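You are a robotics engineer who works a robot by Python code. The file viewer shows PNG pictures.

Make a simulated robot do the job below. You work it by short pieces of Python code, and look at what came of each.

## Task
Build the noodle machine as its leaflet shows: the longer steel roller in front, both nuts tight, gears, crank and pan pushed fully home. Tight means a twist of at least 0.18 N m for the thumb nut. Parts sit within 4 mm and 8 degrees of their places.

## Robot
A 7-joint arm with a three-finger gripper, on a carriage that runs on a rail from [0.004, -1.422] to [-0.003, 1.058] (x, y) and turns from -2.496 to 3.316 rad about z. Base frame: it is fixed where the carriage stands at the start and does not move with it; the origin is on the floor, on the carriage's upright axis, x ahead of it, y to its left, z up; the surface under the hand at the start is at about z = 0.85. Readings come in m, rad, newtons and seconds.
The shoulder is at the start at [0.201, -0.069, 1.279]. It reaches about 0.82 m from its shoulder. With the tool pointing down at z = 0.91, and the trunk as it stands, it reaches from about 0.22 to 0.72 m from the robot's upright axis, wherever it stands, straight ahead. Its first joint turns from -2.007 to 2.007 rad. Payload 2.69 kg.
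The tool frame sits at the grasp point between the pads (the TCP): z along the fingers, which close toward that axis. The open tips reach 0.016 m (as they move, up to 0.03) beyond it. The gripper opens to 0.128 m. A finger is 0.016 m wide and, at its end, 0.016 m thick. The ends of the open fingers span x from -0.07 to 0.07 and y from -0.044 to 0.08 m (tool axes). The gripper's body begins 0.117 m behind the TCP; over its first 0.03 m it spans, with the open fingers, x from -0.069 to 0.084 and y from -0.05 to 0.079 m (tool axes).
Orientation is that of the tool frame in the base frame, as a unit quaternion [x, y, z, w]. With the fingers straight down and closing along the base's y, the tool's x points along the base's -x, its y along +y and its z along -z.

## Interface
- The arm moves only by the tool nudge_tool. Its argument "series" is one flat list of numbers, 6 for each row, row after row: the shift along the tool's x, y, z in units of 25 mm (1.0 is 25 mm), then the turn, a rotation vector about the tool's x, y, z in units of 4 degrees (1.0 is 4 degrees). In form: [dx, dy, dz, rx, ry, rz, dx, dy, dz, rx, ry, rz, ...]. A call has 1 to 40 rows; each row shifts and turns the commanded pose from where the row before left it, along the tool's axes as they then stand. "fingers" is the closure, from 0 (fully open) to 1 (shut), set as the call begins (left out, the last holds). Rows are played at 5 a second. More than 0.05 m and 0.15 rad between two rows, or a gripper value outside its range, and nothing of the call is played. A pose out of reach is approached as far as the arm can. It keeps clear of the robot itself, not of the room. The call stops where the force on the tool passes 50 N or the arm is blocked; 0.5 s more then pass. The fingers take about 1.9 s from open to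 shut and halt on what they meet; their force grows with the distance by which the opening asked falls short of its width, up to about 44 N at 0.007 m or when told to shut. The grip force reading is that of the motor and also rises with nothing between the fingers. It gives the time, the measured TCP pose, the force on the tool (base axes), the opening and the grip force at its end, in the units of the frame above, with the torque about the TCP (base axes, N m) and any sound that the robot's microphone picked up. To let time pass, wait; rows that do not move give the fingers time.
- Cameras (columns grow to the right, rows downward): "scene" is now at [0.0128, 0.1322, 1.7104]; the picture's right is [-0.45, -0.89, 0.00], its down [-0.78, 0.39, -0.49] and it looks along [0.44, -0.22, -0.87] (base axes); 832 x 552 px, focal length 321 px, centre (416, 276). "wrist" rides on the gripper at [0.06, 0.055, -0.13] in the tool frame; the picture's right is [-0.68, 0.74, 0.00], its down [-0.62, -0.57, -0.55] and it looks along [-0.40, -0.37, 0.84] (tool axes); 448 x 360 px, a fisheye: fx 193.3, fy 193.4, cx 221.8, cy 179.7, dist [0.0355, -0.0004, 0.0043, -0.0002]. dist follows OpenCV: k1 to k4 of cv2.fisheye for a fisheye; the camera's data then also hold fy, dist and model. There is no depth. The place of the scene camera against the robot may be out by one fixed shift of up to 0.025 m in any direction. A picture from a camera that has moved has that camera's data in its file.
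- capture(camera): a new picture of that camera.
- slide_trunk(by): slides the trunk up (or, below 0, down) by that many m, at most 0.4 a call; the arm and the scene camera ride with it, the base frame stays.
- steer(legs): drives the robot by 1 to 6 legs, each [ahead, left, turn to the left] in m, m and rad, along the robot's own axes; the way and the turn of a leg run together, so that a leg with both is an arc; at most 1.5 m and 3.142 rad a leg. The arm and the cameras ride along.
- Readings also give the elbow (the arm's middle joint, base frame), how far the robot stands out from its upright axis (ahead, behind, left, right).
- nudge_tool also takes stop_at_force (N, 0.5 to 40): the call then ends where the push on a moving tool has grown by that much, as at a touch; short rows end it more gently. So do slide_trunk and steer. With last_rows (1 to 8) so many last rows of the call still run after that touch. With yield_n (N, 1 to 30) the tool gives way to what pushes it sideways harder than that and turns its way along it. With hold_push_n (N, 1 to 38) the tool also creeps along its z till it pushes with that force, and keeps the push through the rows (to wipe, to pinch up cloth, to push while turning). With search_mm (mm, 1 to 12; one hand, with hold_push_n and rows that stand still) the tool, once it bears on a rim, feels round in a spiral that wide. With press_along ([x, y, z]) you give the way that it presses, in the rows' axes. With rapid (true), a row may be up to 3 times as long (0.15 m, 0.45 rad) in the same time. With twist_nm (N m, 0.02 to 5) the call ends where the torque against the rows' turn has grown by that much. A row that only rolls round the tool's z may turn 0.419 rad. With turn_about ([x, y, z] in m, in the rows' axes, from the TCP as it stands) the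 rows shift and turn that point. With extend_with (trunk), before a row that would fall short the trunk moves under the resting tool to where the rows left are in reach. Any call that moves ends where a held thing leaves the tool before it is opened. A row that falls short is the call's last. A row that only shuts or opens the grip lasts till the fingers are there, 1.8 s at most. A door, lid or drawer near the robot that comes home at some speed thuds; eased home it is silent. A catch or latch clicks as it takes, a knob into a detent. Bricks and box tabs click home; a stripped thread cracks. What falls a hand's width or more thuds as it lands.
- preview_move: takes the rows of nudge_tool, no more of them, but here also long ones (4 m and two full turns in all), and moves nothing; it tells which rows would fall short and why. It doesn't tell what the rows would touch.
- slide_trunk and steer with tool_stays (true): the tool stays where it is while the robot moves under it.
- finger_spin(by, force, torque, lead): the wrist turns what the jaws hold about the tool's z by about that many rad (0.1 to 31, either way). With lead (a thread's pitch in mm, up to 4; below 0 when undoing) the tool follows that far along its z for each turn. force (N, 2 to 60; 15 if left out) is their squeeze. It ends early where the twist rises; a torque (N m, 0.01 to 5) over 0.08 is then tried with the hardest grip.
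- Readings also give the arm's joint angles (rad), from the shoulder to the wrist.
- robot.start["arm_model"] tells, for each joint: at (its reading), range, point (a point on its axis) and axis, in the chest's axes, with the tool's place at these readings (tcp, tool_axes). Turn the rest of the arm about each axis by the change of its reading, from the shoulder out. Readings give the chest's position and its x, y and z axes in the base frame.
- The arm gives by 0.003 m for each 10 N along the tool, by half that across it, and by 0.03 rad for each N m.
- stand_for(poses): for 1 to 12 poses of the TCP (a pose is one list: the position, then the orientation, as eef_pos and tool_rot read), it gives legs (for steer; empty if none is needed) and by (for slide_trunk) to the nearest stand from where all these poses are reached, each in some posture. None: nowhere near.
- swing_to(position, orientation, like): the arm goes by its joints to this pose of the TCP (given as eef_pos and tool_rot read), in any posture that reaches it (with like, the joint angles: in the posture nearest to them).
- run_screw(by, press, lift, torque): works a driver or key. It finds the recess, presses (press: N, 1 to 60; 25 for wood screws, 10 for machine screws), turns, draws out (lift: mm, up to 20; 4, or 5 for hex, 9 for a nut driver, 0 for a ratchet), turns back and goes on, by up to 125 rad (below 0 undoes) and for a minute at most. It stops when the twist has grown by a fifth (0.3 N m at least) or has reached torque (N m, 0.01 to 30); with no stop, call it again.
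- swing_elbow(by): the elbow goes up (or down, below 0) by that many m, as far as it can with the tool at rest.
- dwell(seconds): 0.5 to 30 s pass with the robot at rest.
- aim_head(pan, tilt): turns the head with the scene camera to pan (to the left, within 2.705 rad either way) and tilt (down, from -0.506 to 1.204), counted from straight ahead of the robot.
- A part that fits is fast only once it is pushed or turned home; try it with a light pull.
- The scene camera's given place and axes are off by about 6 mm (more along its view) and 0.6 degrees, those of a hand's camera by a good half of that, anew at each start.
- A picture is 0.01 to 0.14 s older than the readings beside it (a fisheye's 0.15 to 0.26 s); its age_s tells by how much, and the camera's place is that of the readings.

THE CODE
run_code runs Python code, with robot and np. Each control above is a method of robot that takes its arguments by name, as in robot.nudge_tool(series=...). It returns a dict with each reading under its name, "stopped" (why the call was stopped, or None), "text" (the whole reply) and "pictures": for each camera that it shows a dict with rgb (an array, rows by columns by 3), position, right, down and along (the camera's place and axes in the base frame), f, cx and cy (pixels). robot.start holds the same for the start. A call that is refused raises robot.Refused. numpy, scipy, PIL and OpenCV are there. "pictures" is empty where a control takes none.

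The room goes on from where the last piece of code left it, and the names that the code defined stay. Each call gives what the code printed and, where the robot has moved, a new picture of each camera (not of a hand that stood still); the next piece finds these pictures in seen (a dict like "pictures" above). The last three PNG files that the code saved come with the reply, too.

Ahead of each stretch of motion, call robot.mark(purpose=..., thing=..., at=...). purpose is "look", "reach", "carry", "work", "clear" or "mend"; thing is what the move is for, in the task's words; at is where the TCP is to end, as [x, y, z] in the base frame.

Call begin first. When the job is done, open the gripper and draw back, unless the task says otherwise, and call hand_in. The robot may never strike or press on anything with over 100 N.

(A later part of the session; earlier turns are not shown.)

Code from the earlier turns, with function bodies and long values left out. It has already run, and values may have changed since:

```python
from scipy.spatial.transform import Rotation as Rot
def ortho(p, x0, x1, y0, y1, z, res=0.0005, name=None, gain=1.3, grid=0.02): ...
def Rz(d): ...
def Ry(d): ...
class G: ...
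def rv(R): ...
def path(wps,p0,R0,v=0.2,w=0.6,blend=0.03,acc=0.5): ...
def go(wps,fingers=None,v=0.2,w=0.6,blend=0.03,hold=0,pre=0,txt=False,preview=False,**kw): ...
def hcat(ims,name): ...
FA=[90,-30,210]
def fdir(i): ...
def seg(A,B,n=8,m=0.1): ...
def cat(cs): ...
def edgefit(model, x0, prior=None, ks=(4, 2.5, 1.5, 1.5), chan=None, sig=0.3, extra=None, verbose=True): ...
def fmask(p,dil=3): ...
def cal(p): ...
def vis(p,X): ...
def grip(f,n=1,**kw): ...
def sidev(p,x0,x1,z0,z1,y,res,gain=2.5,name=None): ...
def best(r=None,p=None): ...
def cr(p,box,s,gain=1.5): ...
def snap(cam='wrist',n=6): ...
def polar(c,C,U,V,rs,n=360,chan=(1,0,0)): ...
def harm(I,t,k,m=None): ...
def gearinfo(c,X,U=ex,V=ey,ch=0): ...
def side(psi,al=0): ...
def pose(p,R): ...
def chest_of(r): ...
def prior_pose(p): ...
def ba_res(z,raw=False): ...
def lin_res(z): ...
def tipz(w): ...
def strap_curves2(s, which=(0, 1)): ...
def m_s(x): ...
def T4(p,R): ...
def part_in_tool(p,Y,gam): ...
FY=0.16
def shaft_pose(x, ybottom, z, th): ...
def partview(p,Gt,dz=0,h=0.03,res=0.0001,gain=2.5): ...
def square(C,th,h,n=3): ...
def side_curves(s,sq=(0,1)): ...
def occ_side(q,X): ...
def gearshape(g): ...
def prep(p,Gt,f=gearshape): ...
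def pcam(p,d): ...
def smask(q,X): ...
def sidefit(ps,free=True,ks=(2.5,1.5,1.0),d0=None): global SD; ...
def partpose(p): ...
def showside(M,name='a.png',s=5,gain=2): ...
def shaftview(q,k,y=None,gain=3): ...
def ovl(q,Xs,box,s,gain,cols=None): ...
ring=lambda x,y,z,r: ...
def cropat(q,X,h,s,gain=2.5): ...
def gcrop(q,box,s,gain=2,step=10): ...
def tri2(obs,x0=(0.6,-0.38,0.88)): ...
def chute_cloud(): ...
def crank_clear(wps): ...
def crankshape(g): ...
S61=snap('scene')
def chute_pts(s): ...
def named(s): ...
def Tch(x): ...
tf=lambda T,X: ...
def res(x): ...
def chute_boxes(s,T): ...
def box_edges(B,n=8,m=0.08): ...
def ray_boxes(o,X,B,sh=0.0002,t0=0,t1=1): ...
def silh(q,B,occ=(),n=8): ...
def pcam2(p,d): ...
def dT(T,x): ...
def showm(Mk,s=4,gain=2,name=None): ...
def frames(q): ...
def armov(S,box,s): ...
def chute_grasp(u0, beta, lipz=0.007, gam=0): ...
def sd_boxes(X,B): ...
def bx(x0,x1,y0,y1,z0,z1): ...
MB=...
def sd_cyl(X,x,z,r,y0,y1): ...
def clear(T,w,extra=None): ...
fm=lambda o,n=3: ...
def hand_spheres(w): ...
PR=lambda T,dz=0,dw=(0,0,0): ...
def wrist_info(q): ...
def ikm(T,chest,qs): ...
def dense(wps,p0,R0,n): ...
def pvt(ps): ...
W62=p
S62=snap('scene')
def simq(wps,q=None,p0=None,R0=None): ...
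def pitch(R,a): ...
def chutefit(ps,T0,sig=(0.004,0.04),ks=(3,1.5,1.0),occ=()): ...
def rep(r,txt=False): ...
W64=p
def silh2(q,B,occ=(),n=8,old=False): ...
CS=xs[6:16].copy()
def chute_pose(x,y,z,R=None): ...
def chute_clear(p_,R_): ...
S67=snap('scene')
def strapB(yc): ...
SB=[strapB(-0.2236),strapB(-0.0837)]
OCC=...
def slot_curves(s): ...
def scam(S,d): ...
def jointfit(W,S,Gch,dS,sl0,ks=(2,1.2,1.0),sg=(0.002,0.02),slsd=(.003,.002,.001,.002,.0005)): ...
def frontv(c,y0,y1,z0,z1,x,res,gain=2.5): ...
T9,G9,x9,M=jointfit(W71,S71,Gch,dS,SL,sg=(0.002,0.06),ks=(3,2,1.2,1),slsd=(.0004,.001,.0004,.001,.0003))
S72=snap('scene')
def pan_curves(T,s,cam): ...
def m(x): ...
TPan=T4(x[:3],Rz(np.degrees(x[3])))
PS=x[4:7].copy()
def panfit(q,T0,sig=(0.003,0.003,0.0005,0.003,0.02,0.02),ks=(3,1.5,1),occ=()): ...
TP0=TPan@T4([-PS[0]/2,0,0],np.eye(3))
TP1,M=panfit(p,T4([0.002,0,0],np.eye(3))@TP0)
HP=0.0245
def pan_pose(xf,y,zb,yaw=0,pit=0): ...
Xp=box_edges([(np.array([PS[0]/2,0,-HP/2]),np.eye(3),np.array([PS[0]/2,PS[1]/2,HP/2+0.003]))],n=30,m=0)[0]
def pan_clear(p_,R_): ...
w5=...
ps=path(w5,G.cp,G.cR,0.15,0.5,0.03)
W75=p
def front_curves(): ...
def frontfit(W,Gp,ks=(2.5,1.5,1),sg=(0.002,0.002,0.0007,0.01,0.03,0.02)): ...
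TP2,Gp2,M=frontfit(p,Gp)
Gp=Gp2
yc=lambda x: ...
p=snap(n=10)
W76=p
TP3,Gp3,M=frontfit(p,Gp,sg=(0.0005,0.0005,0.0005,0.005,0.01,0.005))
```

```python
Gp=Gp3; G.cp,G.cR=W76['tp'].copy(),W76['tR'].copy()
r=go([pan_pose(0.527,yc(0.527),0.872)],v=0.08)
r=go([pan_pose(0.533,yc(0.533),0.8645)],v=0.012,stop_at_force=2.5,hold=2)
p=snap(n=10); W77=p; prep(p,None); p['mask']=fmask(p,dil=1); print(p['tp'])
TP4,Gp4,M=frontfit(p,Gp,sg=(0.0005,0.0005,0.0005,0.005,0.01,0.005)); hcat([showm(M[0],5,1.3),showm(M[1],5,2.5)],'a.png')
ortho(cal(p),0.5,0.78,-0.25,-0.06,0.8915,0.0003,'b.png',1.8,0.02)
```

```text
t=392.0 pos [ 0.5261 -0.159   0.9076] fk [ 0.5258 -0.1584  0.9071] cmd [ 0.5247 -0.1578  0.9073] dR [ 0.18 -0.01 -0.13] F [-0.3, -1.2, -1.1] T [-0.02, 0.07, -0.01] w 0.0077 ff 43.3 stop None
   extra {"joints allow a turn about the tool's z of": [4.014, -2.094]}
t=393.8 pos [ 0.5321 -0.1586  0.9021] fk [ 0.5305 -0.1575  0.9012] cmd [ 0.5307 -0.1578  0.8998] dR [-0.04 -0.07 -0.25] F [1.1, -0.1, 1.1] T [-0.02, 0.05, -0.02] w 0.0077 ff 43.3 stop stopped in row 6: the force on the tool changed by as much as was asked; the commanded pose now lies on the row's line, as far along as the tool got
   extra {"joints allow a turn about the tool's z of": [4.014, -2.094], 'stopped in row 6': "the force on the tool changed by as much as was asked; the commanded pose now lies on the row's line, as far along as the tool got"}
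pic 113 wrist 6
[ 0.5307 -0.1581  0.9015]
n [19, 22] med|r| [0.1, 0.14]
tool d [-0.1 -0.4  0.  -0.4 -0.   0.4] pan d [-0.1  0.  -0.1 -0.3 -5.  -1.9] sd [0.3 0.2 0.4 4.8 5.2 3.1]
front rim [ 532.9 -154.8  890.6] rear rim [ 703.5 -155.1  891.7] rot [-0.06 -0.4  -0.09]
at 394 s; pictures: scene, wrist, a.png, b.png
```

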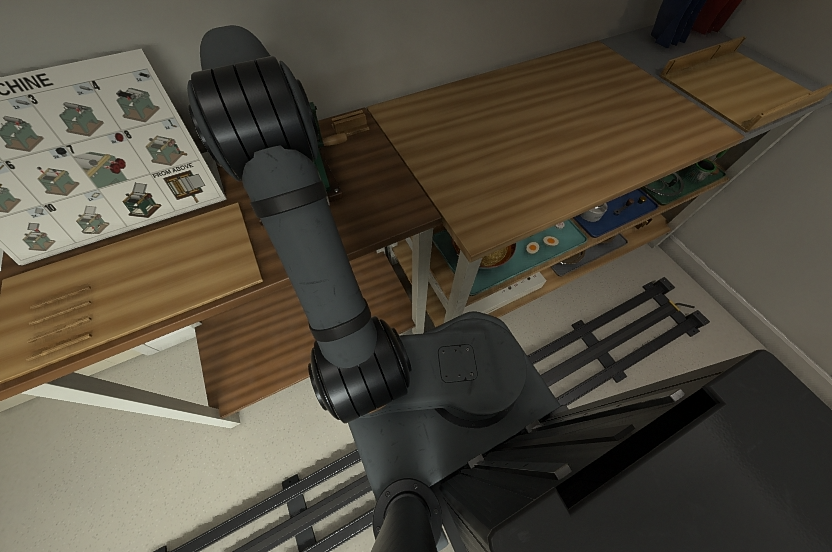

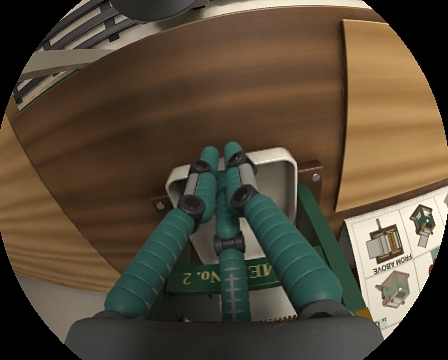

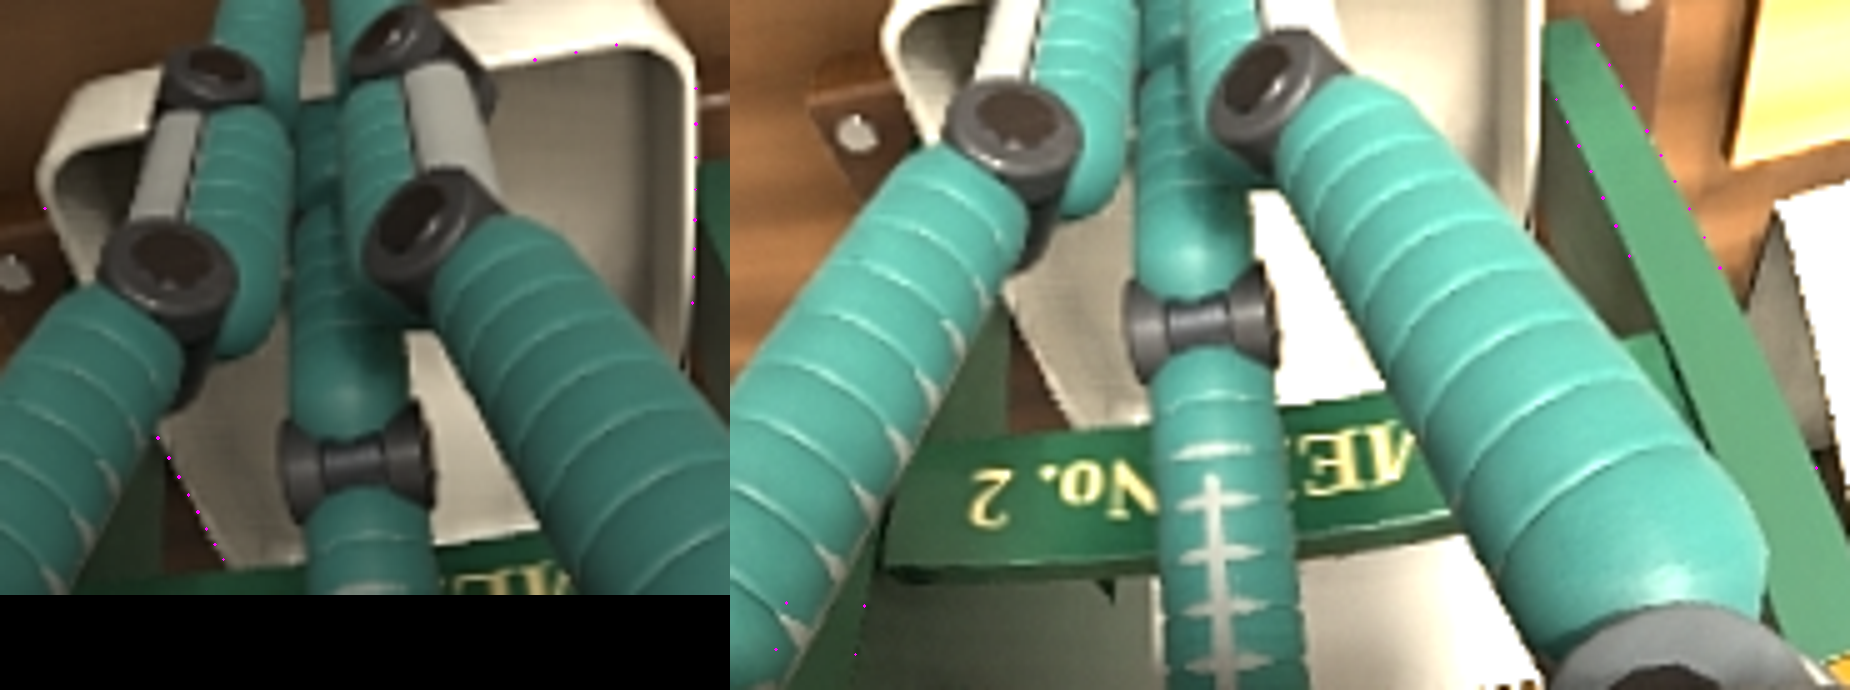

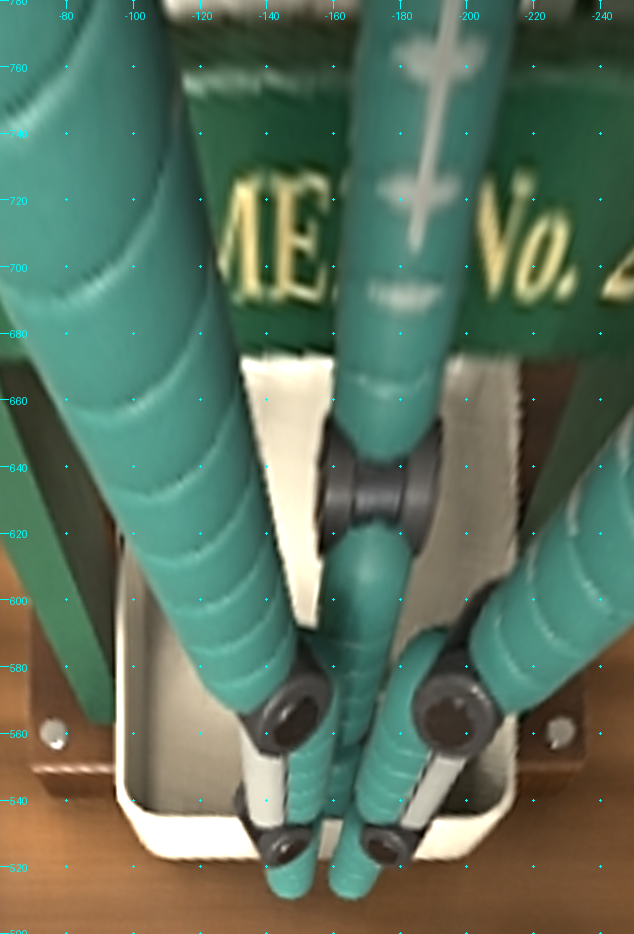

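```python
G.cp,G.cR=W77['tp'].copy(),W77['tR'].copy()
wo=0.022; i210=[i for i in range(3) if abs(FA[i]%360-210)<1][0]; Ot=-fdir(i210)*(wo/2+0.008)/2+np.array([0,0,tipz(wo)])
R00=Rz(0.25)@G.cR; O0=G.cp+G.cR@Ot; print(O0)
def pushpose(x,th,y=O0[1]+0.001,z=0.881):
    R=Ry(-th)@R00; return np.array([x,y,z])-R@Ot,R
w6=[pushpose(0.528,14,O0[1]+0.0003,0.880),pushpose(0.537,27,O0[1]+0.0007),pushpose(0.546,40)]; w7=[pushpose(0.574,40)]
for a in path(w6,G.cp,G.cR,0.1,0.4)+[pushpose(x,40) for x in (0.556,0.567,0.572)]:
    O=a[0]+a[1]@Ot; xf=max(0.5329,O[0]+0.008); wall=[bx(xf,xf+0.003,-0.215,-0.095,0.867,0.8915)]
    S=hand_spheres(wo); n_=len(S[:-79])//3; Si=S[i210*n_:(i210+1)*n_]; X=tf(T4(*a),Si[:,:3])
    print(O.round(4),fm(clear(T4(*a),wo),3),'inner finger to wall %.1f'%(1000*(sd_boxes(X,wall)-Si[:,3]).min()))
pe,Re=pushpose(0.567,40); w8=[(pe-Re[:,2]*0.04,Re),([0.43,-0.158,1.04],Re)]
print(pvt(path(w6,G.cp,G.cR,0.1,0.4)+w7+w8))
```

```text
[ 0.5214 -0.1585  0.8776]
[ 0.5224 -0.1585  0.8779] [('base', 12.2), ('fbar', 15.7), ('table', 20.8)] inner finger to wall 6.5
[ 0.5245 -0.1584  0.8785] [('base', 12.8), ('fbar', 21.5), ('table', 21.5)] inner finger to wall 7.6
[ 0.5267 -0.1583  0.8793] [('base', 13.9), ('table', 22.3), ('fbar', 26.3)] inner finger to wall 7.3
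[ 0.5293 -0.1581  0.8799] [('base', 15.2), ('table', 22.9), ('fbar', 27.8)] inner finger to wall 6.9
[ 0.5322 -0.158   0.8803] [('base', 16.7), ('table', 23.3), ('fbar', 28.7)] inner finger to wall 6.3
[ 0.5352 -0.1579  0.8806] [('base', 18.4), ('table', 23.6), ('fbar', 29.2)] inner finger to wall 5.9
[ 0.5384 -0.1578  0.8808] [('base', 20.1), ('table', 23.8), ('fbar', 29.4)] inner finger to wall 5.7
[ 0.5414 -0.1577  0.8808] [('base', 21.0), ('table', 23.8), ('fbar', 29.6)] inner finger to wall 5.7
[ 0.5445 -0.1576  0.8809] [('base', 18.4), ('table', 23.9), ('fbar', 30.1)] inner finger to wall 5.4
[ 0.546  -0.1575  0.881 ] [('base', 17.2), ('table', 24.0), ('fbar', 30.4)] inner finger to wall 5.3
[ 0.556  -0.1575  0.881 ] [('base', 9.8), ('fbar', 21.7), ('table', 24.0)] inner finger to wall 5.3
[ 0.567  -0.1575  0.881 ] [('base', 6.0), ('fbar', 13.2), ('table', 24.0)] inner finger to wall 5.3
[ 0.572  -0.1575  0.881 ] [('base', 6.0), ('fbar', 9.4), ('table', 24.0)] inner finger to wall 5.3
every row is in reach
at 394 s; pictures: scene, wrist
```

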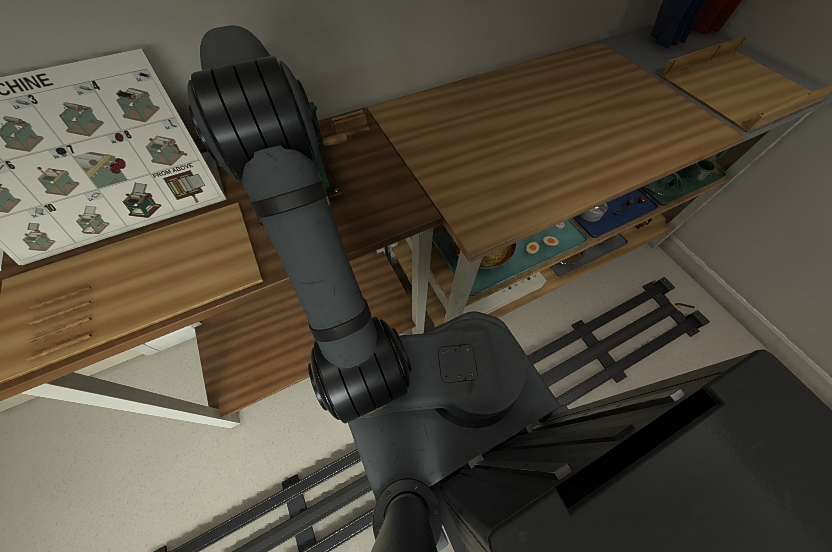

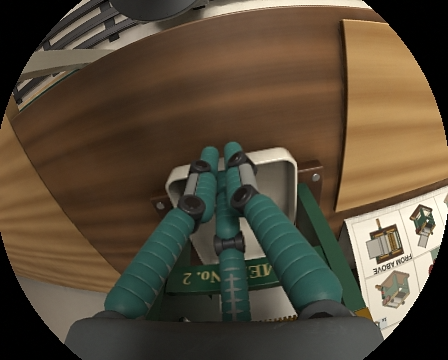

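```python
robot.mark(purpose='work',thing='pan',at=[float(v) for v in pe])
grip(1-wo/0.128)
go(w6,v=0.1,w=0.4,blend=0.01)
r=go([pushpose(0.578,40)],v=0.02,stop_at_force=7,txt=True)
p=snap(n=10); W78=p; prep(p,None); p['mask']=fmask(p,dil=1); print(p['tp'],'tips',p['tp']+p['tR']@Ot)
xf=(p['tp']+p['tR']@Ot)[0]+0.008
Gq=np.linalg.inv(T4(p['tp'],p['tR']))@T4([xf,-0.1542,0.8912],Rz(FY))
TP5,Gp5,M=frontfit(p,Gq,sg=(0.002,0.002,0.0006,0.003,0.003,0.015)); hcat([showm(M[0],5,1.3),showm(M[1],4,2.5)],'a.png')
ortho(cal(p),0.54,0.80,-0.25,-0.06,0.8912,0.0003,'b.png',2.2,0.02)
```

```text
t=394.7 pos [ 0.5321 -0.1587  0.902 ] fk [ 0.5315 -0.1585  0.9017] cmd [ 0.5307 -0.1585  0.9015] dR [-0.01  0.04 -0.1 ] F [-0.1, 0.0, -0.9] T [0.01, 0.03, -0.01] w 0.0213 ff 0.2 stop None
   extra {'mean force': [0.19, 0.11, 0.13], "joints allow a turn about the tool's z of": [4.014, -2.094]}
t=398.5 pos [ 0.5378 -0.1576  0.9059] fk [ 0.5382 -0.1571  0.9045] cmd [ 0.5377 -0.1575  0.9053] dR [ 0.45 -0.24 -0.06] F [-0.3, -0.1, -0.1] T [0.01, 0.05, 0.02] w 0.0213 ff 0.1 stop None
   extra {"joints allow a turn about the tool's z of": [3.491, -4.887]}
t=400.5 pos [ 0.5565 -0.1572  0.9053] fk [ 0.5566 -0.158   0.9048] cmd [ 0.5697 -0.1575  0.9053] dR [ 0.12  0.3  -0.24] F [-2.4, -1.3, 0.3] T [-0.02, 0.02, 0.04] w 0.0213 ff 0.6 stop stopped in row 8: the force on the tool changed by as much as was asked; the commanded pose now lies on the row's line, as far along as the tool got
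time: 400.5
eef_pos: [0.5565, -0.1572, 0.9053]
tool_rot: [-0.242, 0.907, -0.089, 0.333]
ft_force: [-2.4, -1.3, 0.3]
torque: [-0.02, 0.02, 0.04]
gripper_width: 0.0213
finger_force: 0.6
joint angles: [-1.265, 1.33, 0.265, 2.286, -0.318, -0.138, -0.185]
elbow: [0.2169, -0.1481, 1.2966]
joints allow a turn about the tool's z of: [3.665, -5.236]
trunk travel left (down, up): [-0.643, 0.347]
robot x, y, heading: [0.0004, -0.2906, -0.002]
stands out: [0.595, 0.218, 1.56, 1.341]
chest position: [0.0003, -0.2888, 1.0262]
chest axes: [[1.0, 0.0012, 0.0003], [-0.0012, 1.0, 0.0001], [-0.0003, -0.0001, 1.0]]
head pan, tilt: [-0.464, 1.054]
stopped in row 8: the force on the tool changed by as much as was asked; the commanded pose now lies on the row's line, as far along as the tool got
pic 114 wrist 6
[ 0.556  -0.1581  0.9052] tips [ 0.5642 -0.158   0.8809]
n [12, 29] med|r| [0.07, 0.12]
tool d [-1.1  0.6  0.   0.4  0.1  0.4] pan d [ 1.5 -1.   0.3 -0.  -0.3  8.9] sd [1.3 0.5 0.5 3.  3.  6. ]
front rim [ 572.6 -154.6  891.5] rear rim [ 743.2 -152.5  891.5] rot [ 0.02 -0.01  0.69]
at 400 s; pictures: scene, wrist, a.png, b.png
```

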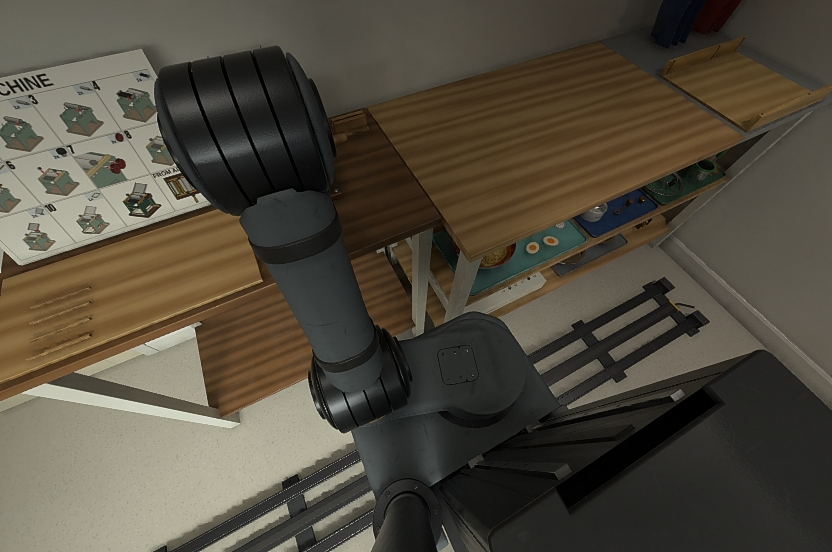

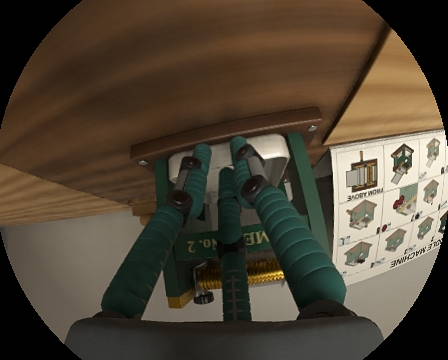

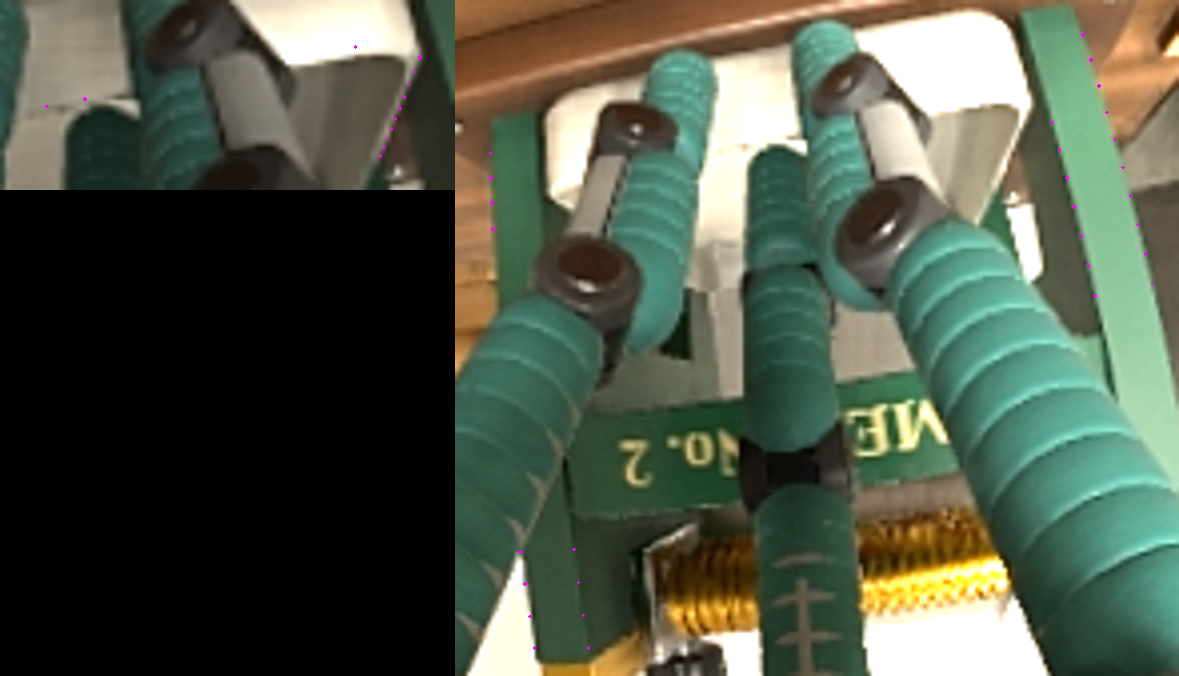

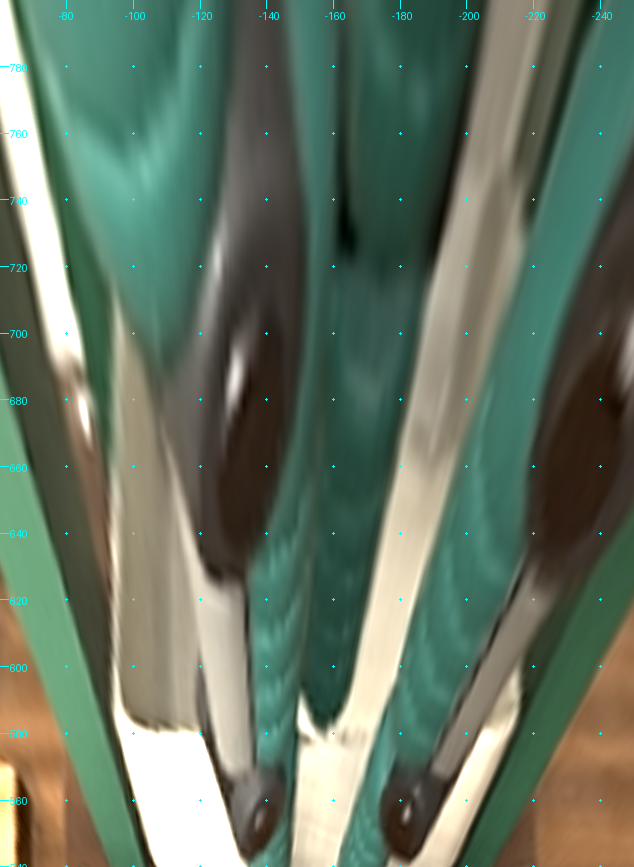

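```python
G.cp,G.cR=best()
w8=[(G.cp-G.cR[:,2]*0.025+[-0.001,0,0],G.cR),([0.485,-0.150,0.975],Ry(-30)@R00)]
ps=path(w8,G.cp,G.cR,0.1,0.4,0.015); print([fm(clear(T4(*a),wo),1)[0] for a in ps]); t_=pvt(ps); print(t_); print(simq(w8)[0].round(2))
assert 'every row is in reach' in t_
robot.mark(purpose='clear',thing='pan',at=[0.44,0.0,1.04])
go(w8,v=0.1,w=0.4,blend=0.015,hold=1)
p=snap(n=12); W79=p; prep(p,None); p['mask']=fmask(p,dil=1); print(p['tp'])
Gq=np.linalg.inv(T4(p['tp'],p['tR']))@T4([0.574,-0.1542,0.8915],Rz(FY))
TP6,Gp6,M=frontfit(p,Gq,sg=(0.003,0.002,0.0008,0.003,0.003,0.015)); hcat([showm(M[0],5,1.3),showm(M[1],4,2.5)],'a.png')
hcat([ortho(cal(p),0.54,0.80,-0.25,-0.06,z,0.0003,None,1.8,0.02) for z in (0.8915,0.867)],'b.png')
```

```text
[('base', 12.4), ('fbar', 23.4), ('fbar', 25.9), ('fbar', 32.7), ('fbar', 44.2), ('fbar', 57.0), ('fbar', 62.5)]
every row is in reach
[[-1.25  1.31  0.22  2.31 -0.35 -0.12 -0.16]
 [-1.09  1.12  0.06  2.42 -0.47 -0.04 -0.05]
 [-0.77  0.61 -0.19  2.49 -0.45  0.29 -0.1 ]
 [-0.71  0.49 -0.27  2.44 -0.4   0.51 -0.22]
 [-0.71  0.47 -0.29  2.42 -0.39  0.59 -0.26]]
t=402.5 pos [ 0.4831 -0.1489  0.9753] fk [ 0.4838 -0.148   0.9733] cmd [ 0.485 -0.15   0.975] dR [-0.09 -0.25  0.25] F [0.0, -0.4, 0.0] T [-0.02, 0.02, -0.01] w 0.0213 ff 0.1 stop None
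   extra {"joints allow a turn about the tool's z of": [3.665, -2.793]}
pic 115 wrist 9
[ 0.4832 -0.1486  0.9738]
n [2, 17] med|r| [0.01, 0.1]
tool d [-1.6 -0.3  0.   0.6  0.  -0.2] pan d [-0.4 -0.  -0.   0.   0.  -0.1] sd [ 1.2  2.   0.7  3.   3.  14.9]
front rim [ 572.  -154.5  891.5] rear rim [ 742.6 -154.   891.4] rot [0.04 0.   0.14]
at 402 s; pictures: scene, wrist, a.png, b.png
```

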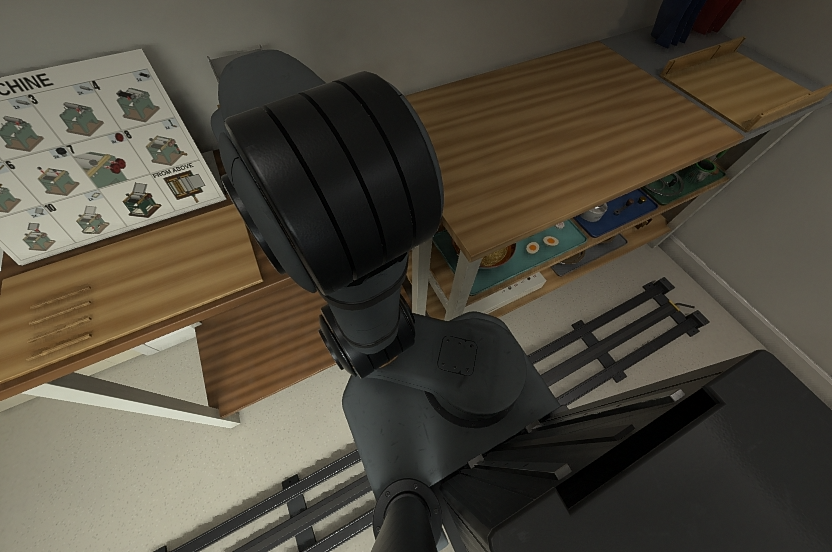

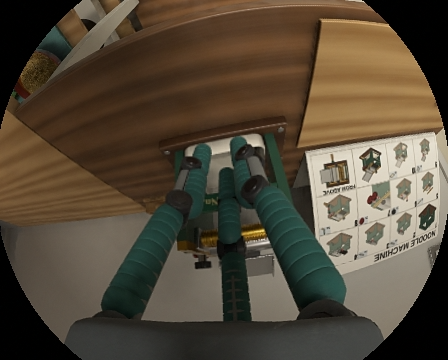

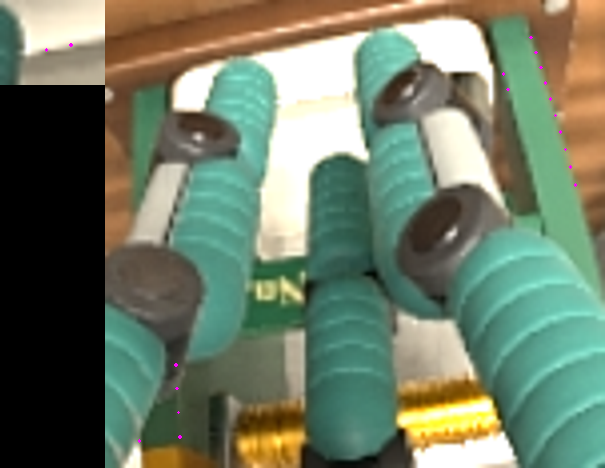

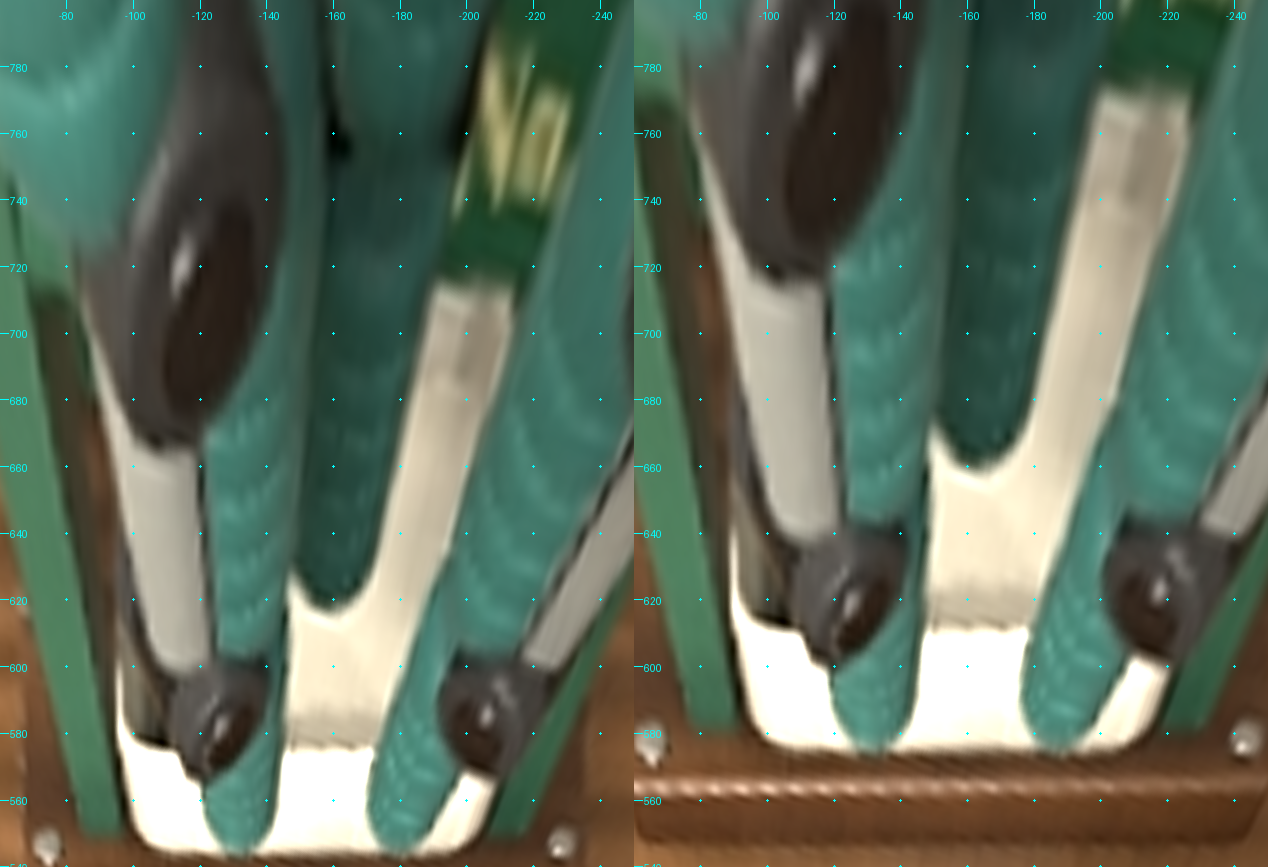

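```python
G.cp,G.cR=best()
w9=[([0.42,0.04,1.02],Ry(-12)@R00)]
ps=path(w9,G.cp,G.cR,0.15,0.5); cl=[fm(clear(T4(*a),min(0.128,0.022+0.0135*(k+2))),1)[0] for k,a in enumerate(ps)]; print(cl); t_=pvt(ps); print(t_)
assert 'every row is in reach' in t_ and min(c[1] for c in cl)>30
robot.mark(purpose='clear',thing='pan',at=[0.42,0.04,1.02])
go(w9,v=0.15,w=0.5,fingers=0,hold=1)
p=snap(n=12); W80=p; prep(p,None); p['mask']=fmask(p,dil=1); S80=snap('scene',n=12)
cropat(S80,[0.68,-0.16,0.96],100,5.5,1.7).save('a.png'); cropat(p,[0.66,-0.15,0.95],75,7,2.2).save('b.png')
cS=scam(S80,x9[12:18]); hcat([ortho(cS,0.54,0.80,-0.27,-0.04,z,0.00033,None,1.6,0.02) for z in (0.8915,0.867)],'c.png')
```

```text
[('fbar', 54.4), ('fbar', 56.7), ('wallL', 58.7), ('wallL', 62.7), ('wallL', 73.4), ('wallL', 89.9), ('wallL', 110.3), ('wallL', 132.1), ('wallL', 139.8)]
every row is in reach
chest z -> 1.027
t=404.9 pos [0.4203 0.0379 1.023 ] fk [0.4209 0.0387 1.0239] cmd [0.42 0.04 1.02] dR [ 0.13 -0.19 -0.53] F [1.1, -0.5, -0.7] T [0.02, -0.01, -0.02] w 0.1276 ff 0.0 stop None
   extra {"joints allow a turn about the tool's z of": [3.316, -2.967]}
pic 116 wrist 13
pic 117 scene 14
at 405 s; pictures: scene, wrist, a.png, b.png, c.png
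```

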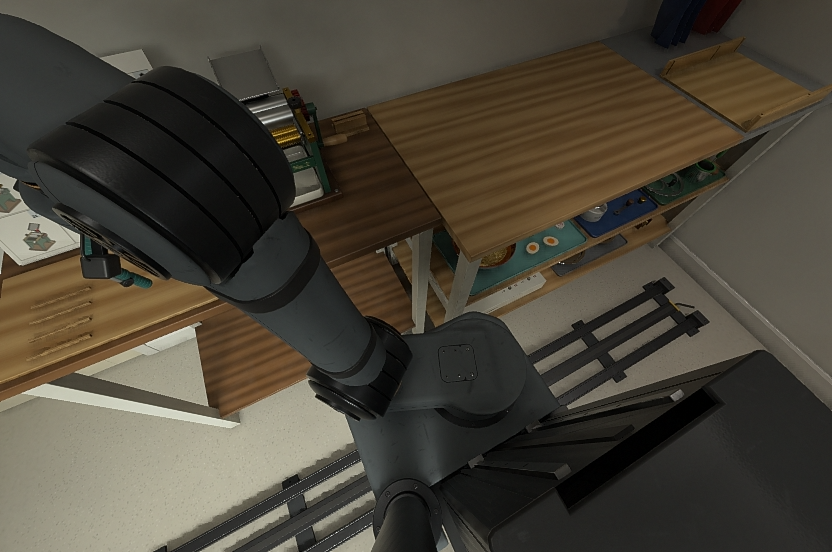

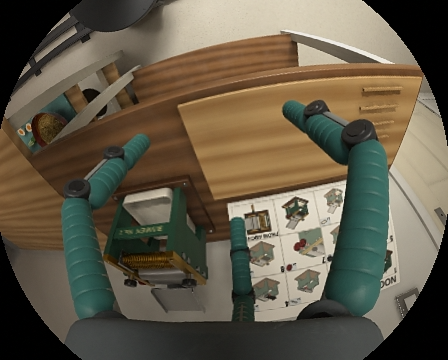

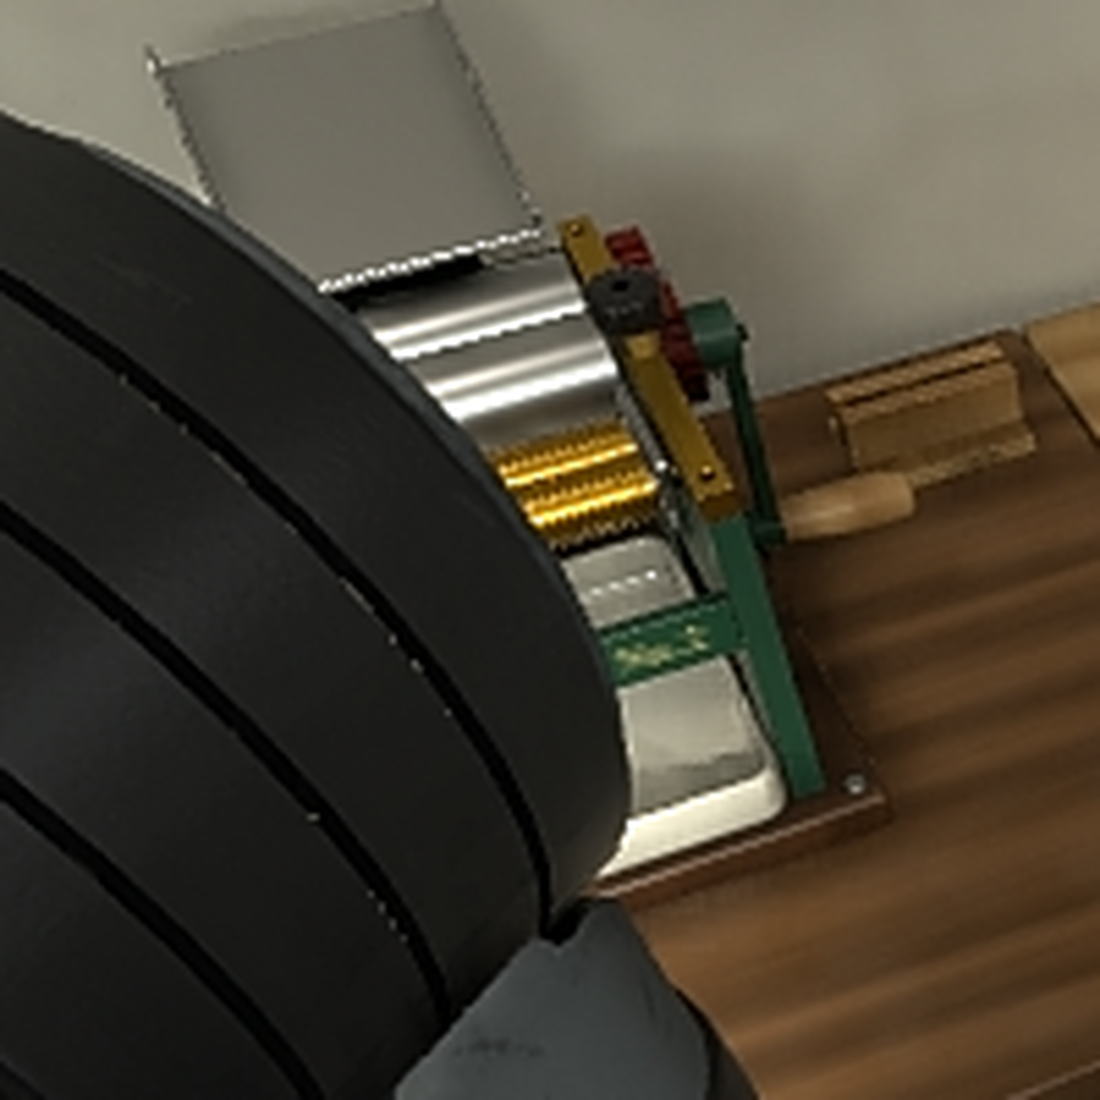

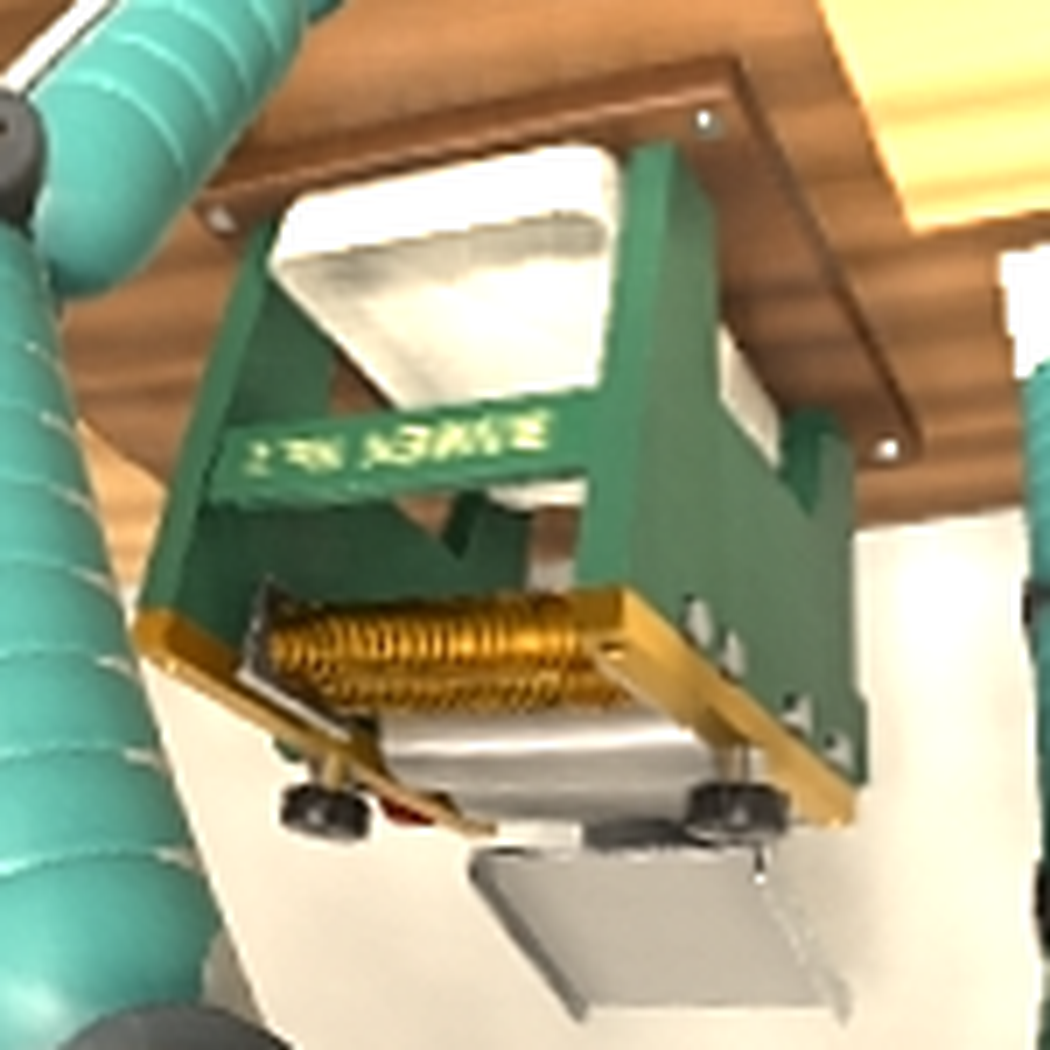

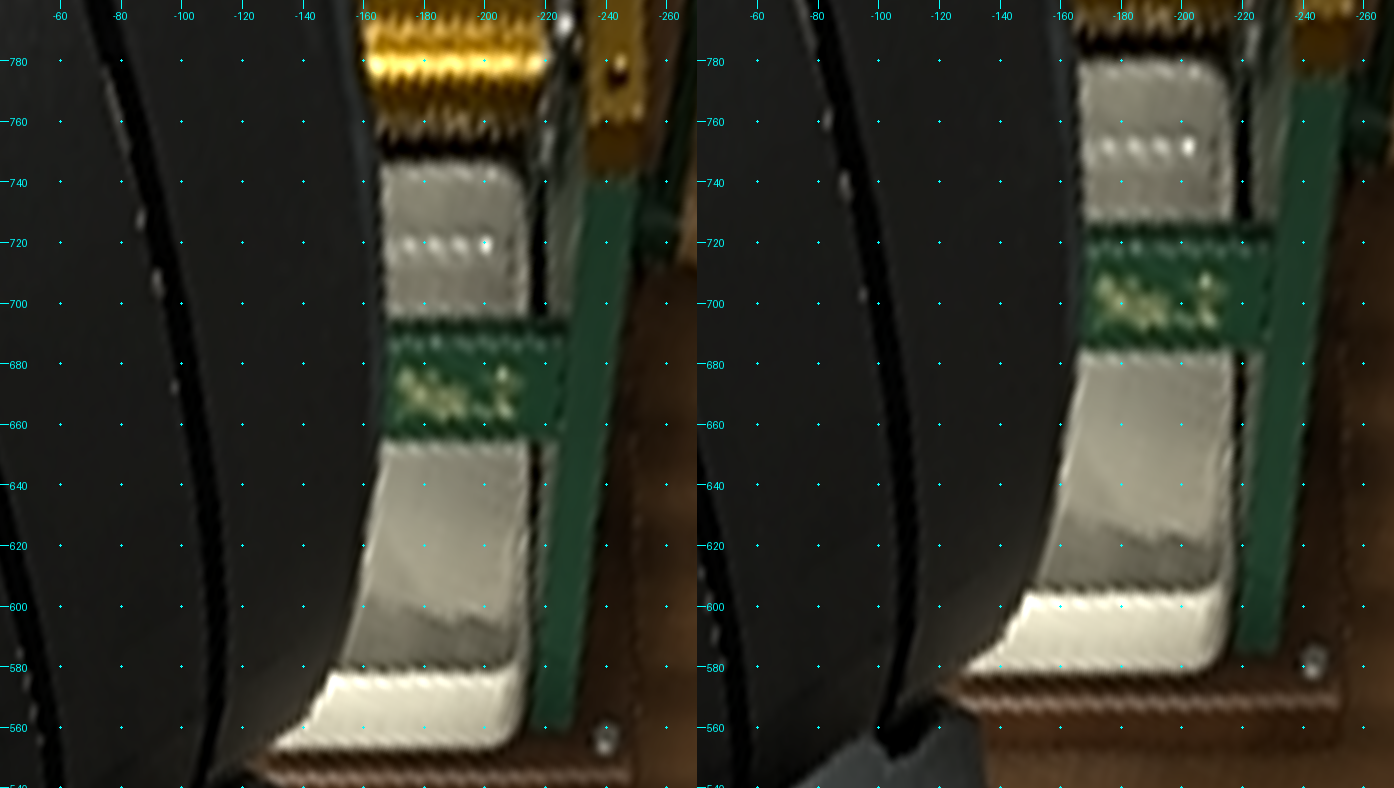

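```python
ims=[]
for S in (S67,S72,S80):
    def m(x): 
        c=scam(S,x); return [silh(c,SB[:1],OCC+chute_boxes(CS,T9),n=30)]
    d,_=edgefit(m,x9[12:18],[.003]*3+[.0005]*3,ks=(2,1.2,1),verbose=False)
    ims.append(frontv(scam(S,d),-0.335,-0.195,0.88,1.07,0.704,0.0003,2.2))
hcat(ims,'a.png')
cr(W80,(225,180,365,320),7,1.2).rotate(180).save('b.png')
print(G.r['text'])
```

```text
time: 404.9
eef_pos: [0.4203, 0.0379, 1.023]
tool_rot: [-0.254, 0.961, -0.028, 0.108]
ft_force: [1.1, -0.5, -0.7]
torque: [0.02, -0.01, -0.02]
gripper_width: 0.1276
finger_force: 0.0
joint angles: [-1.187, 0.534, 0.11, 1.66, -0.55, 1.417, -0.225]
elbow: [0.1725, -0.1052, 1.3091]
joints allow a turn about the tool's z of: [3.316, -2.967]
trunk travel left (down, up): [-0.643, 0.347]
robot x, y, heading: [0.0004, -0.2906, -0.002]
stands out: [0.501, 0.218, 1.56, 1.341]
chest position: [0.0012, -0.2915, 1.027]
chest axes: [[1.0, 0.0012, 0.0001], [-0.0012, 1.0, 0.0], [-0.0001, 0.0, 1.0]]
head pan, tilt: [-0.464, 1.054]
at 405 s; pictures: a.png, b.png
```

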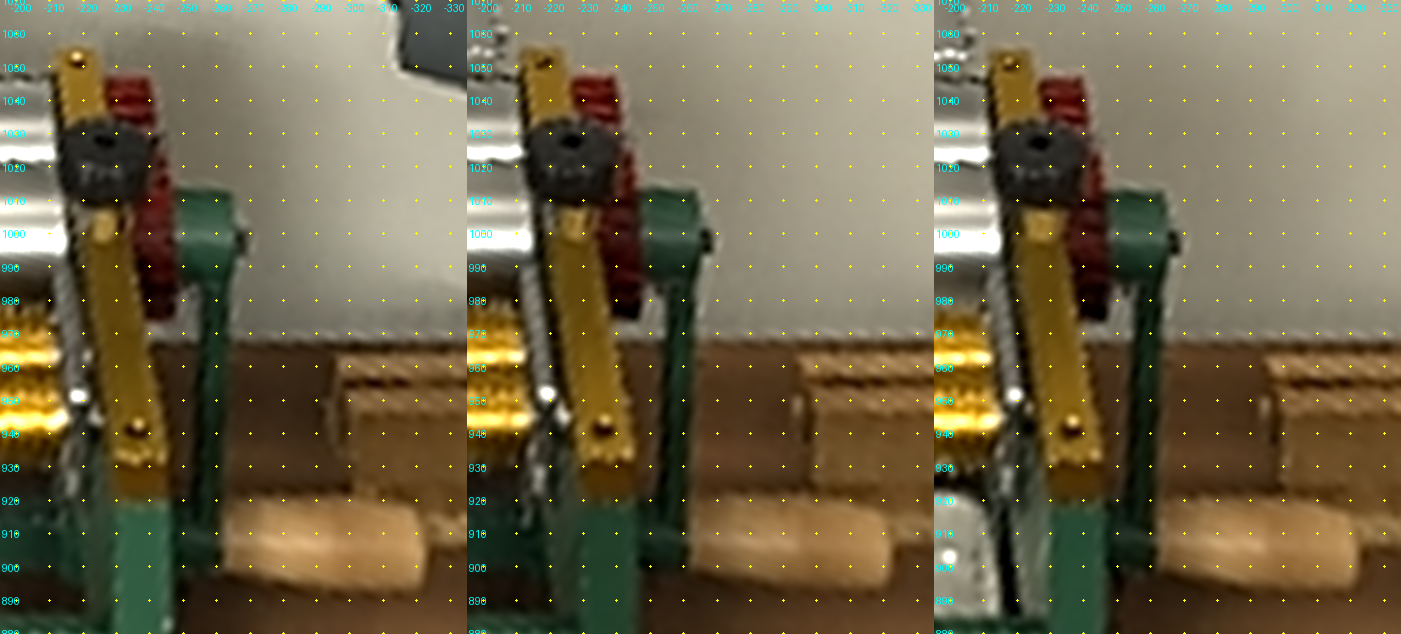

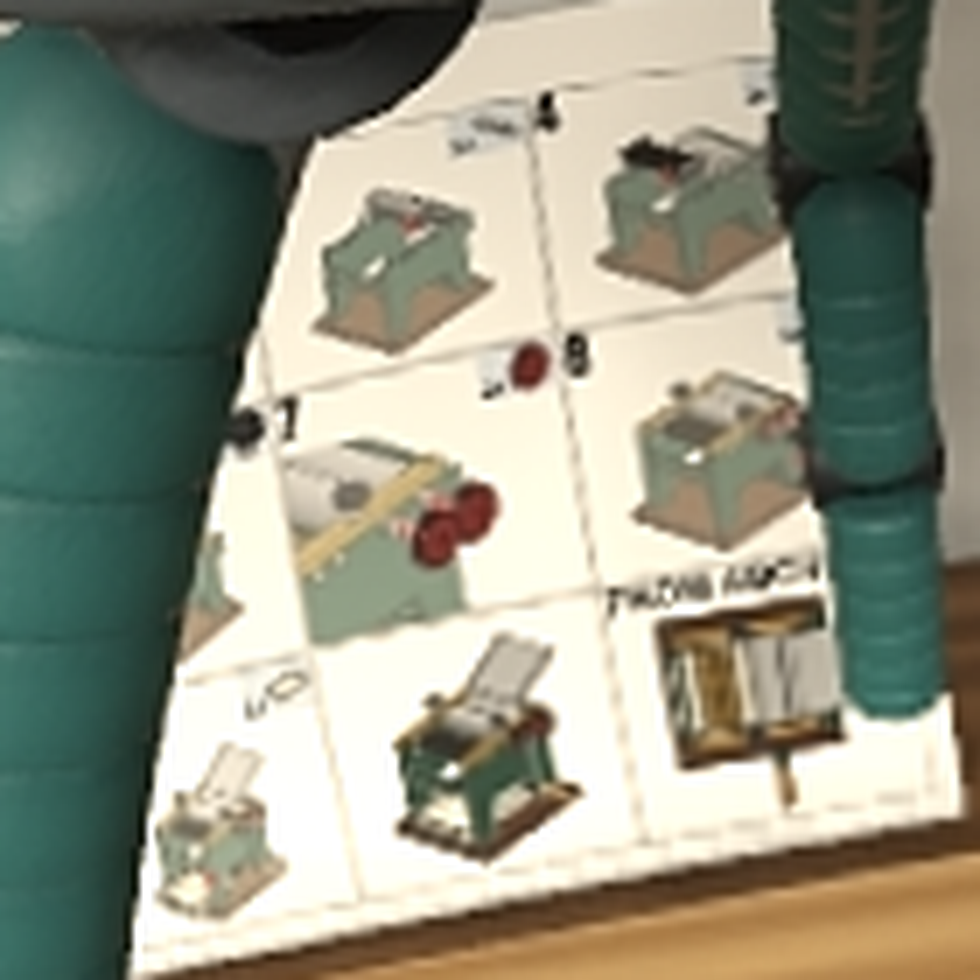

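```python
hcat([gcrop(W62,(175,140,245,250),7,2.5),gcrop(S62,(170,125,250,195),7,2),gcrop(S61,(190,150,250,195),6,2)],'a.png')
hcat([gcrop(S80,(295,95,355,155),8,2),gcrop(W64,(60,160,165,235),8,2.5)],'b.png')
sidev(cal(W62),0.66,0.76,0.89,1.03,-0.2635,0.00015,3,'c.png')
```

```text
at 405 s; pictures: a.png, b.png, c.png
```

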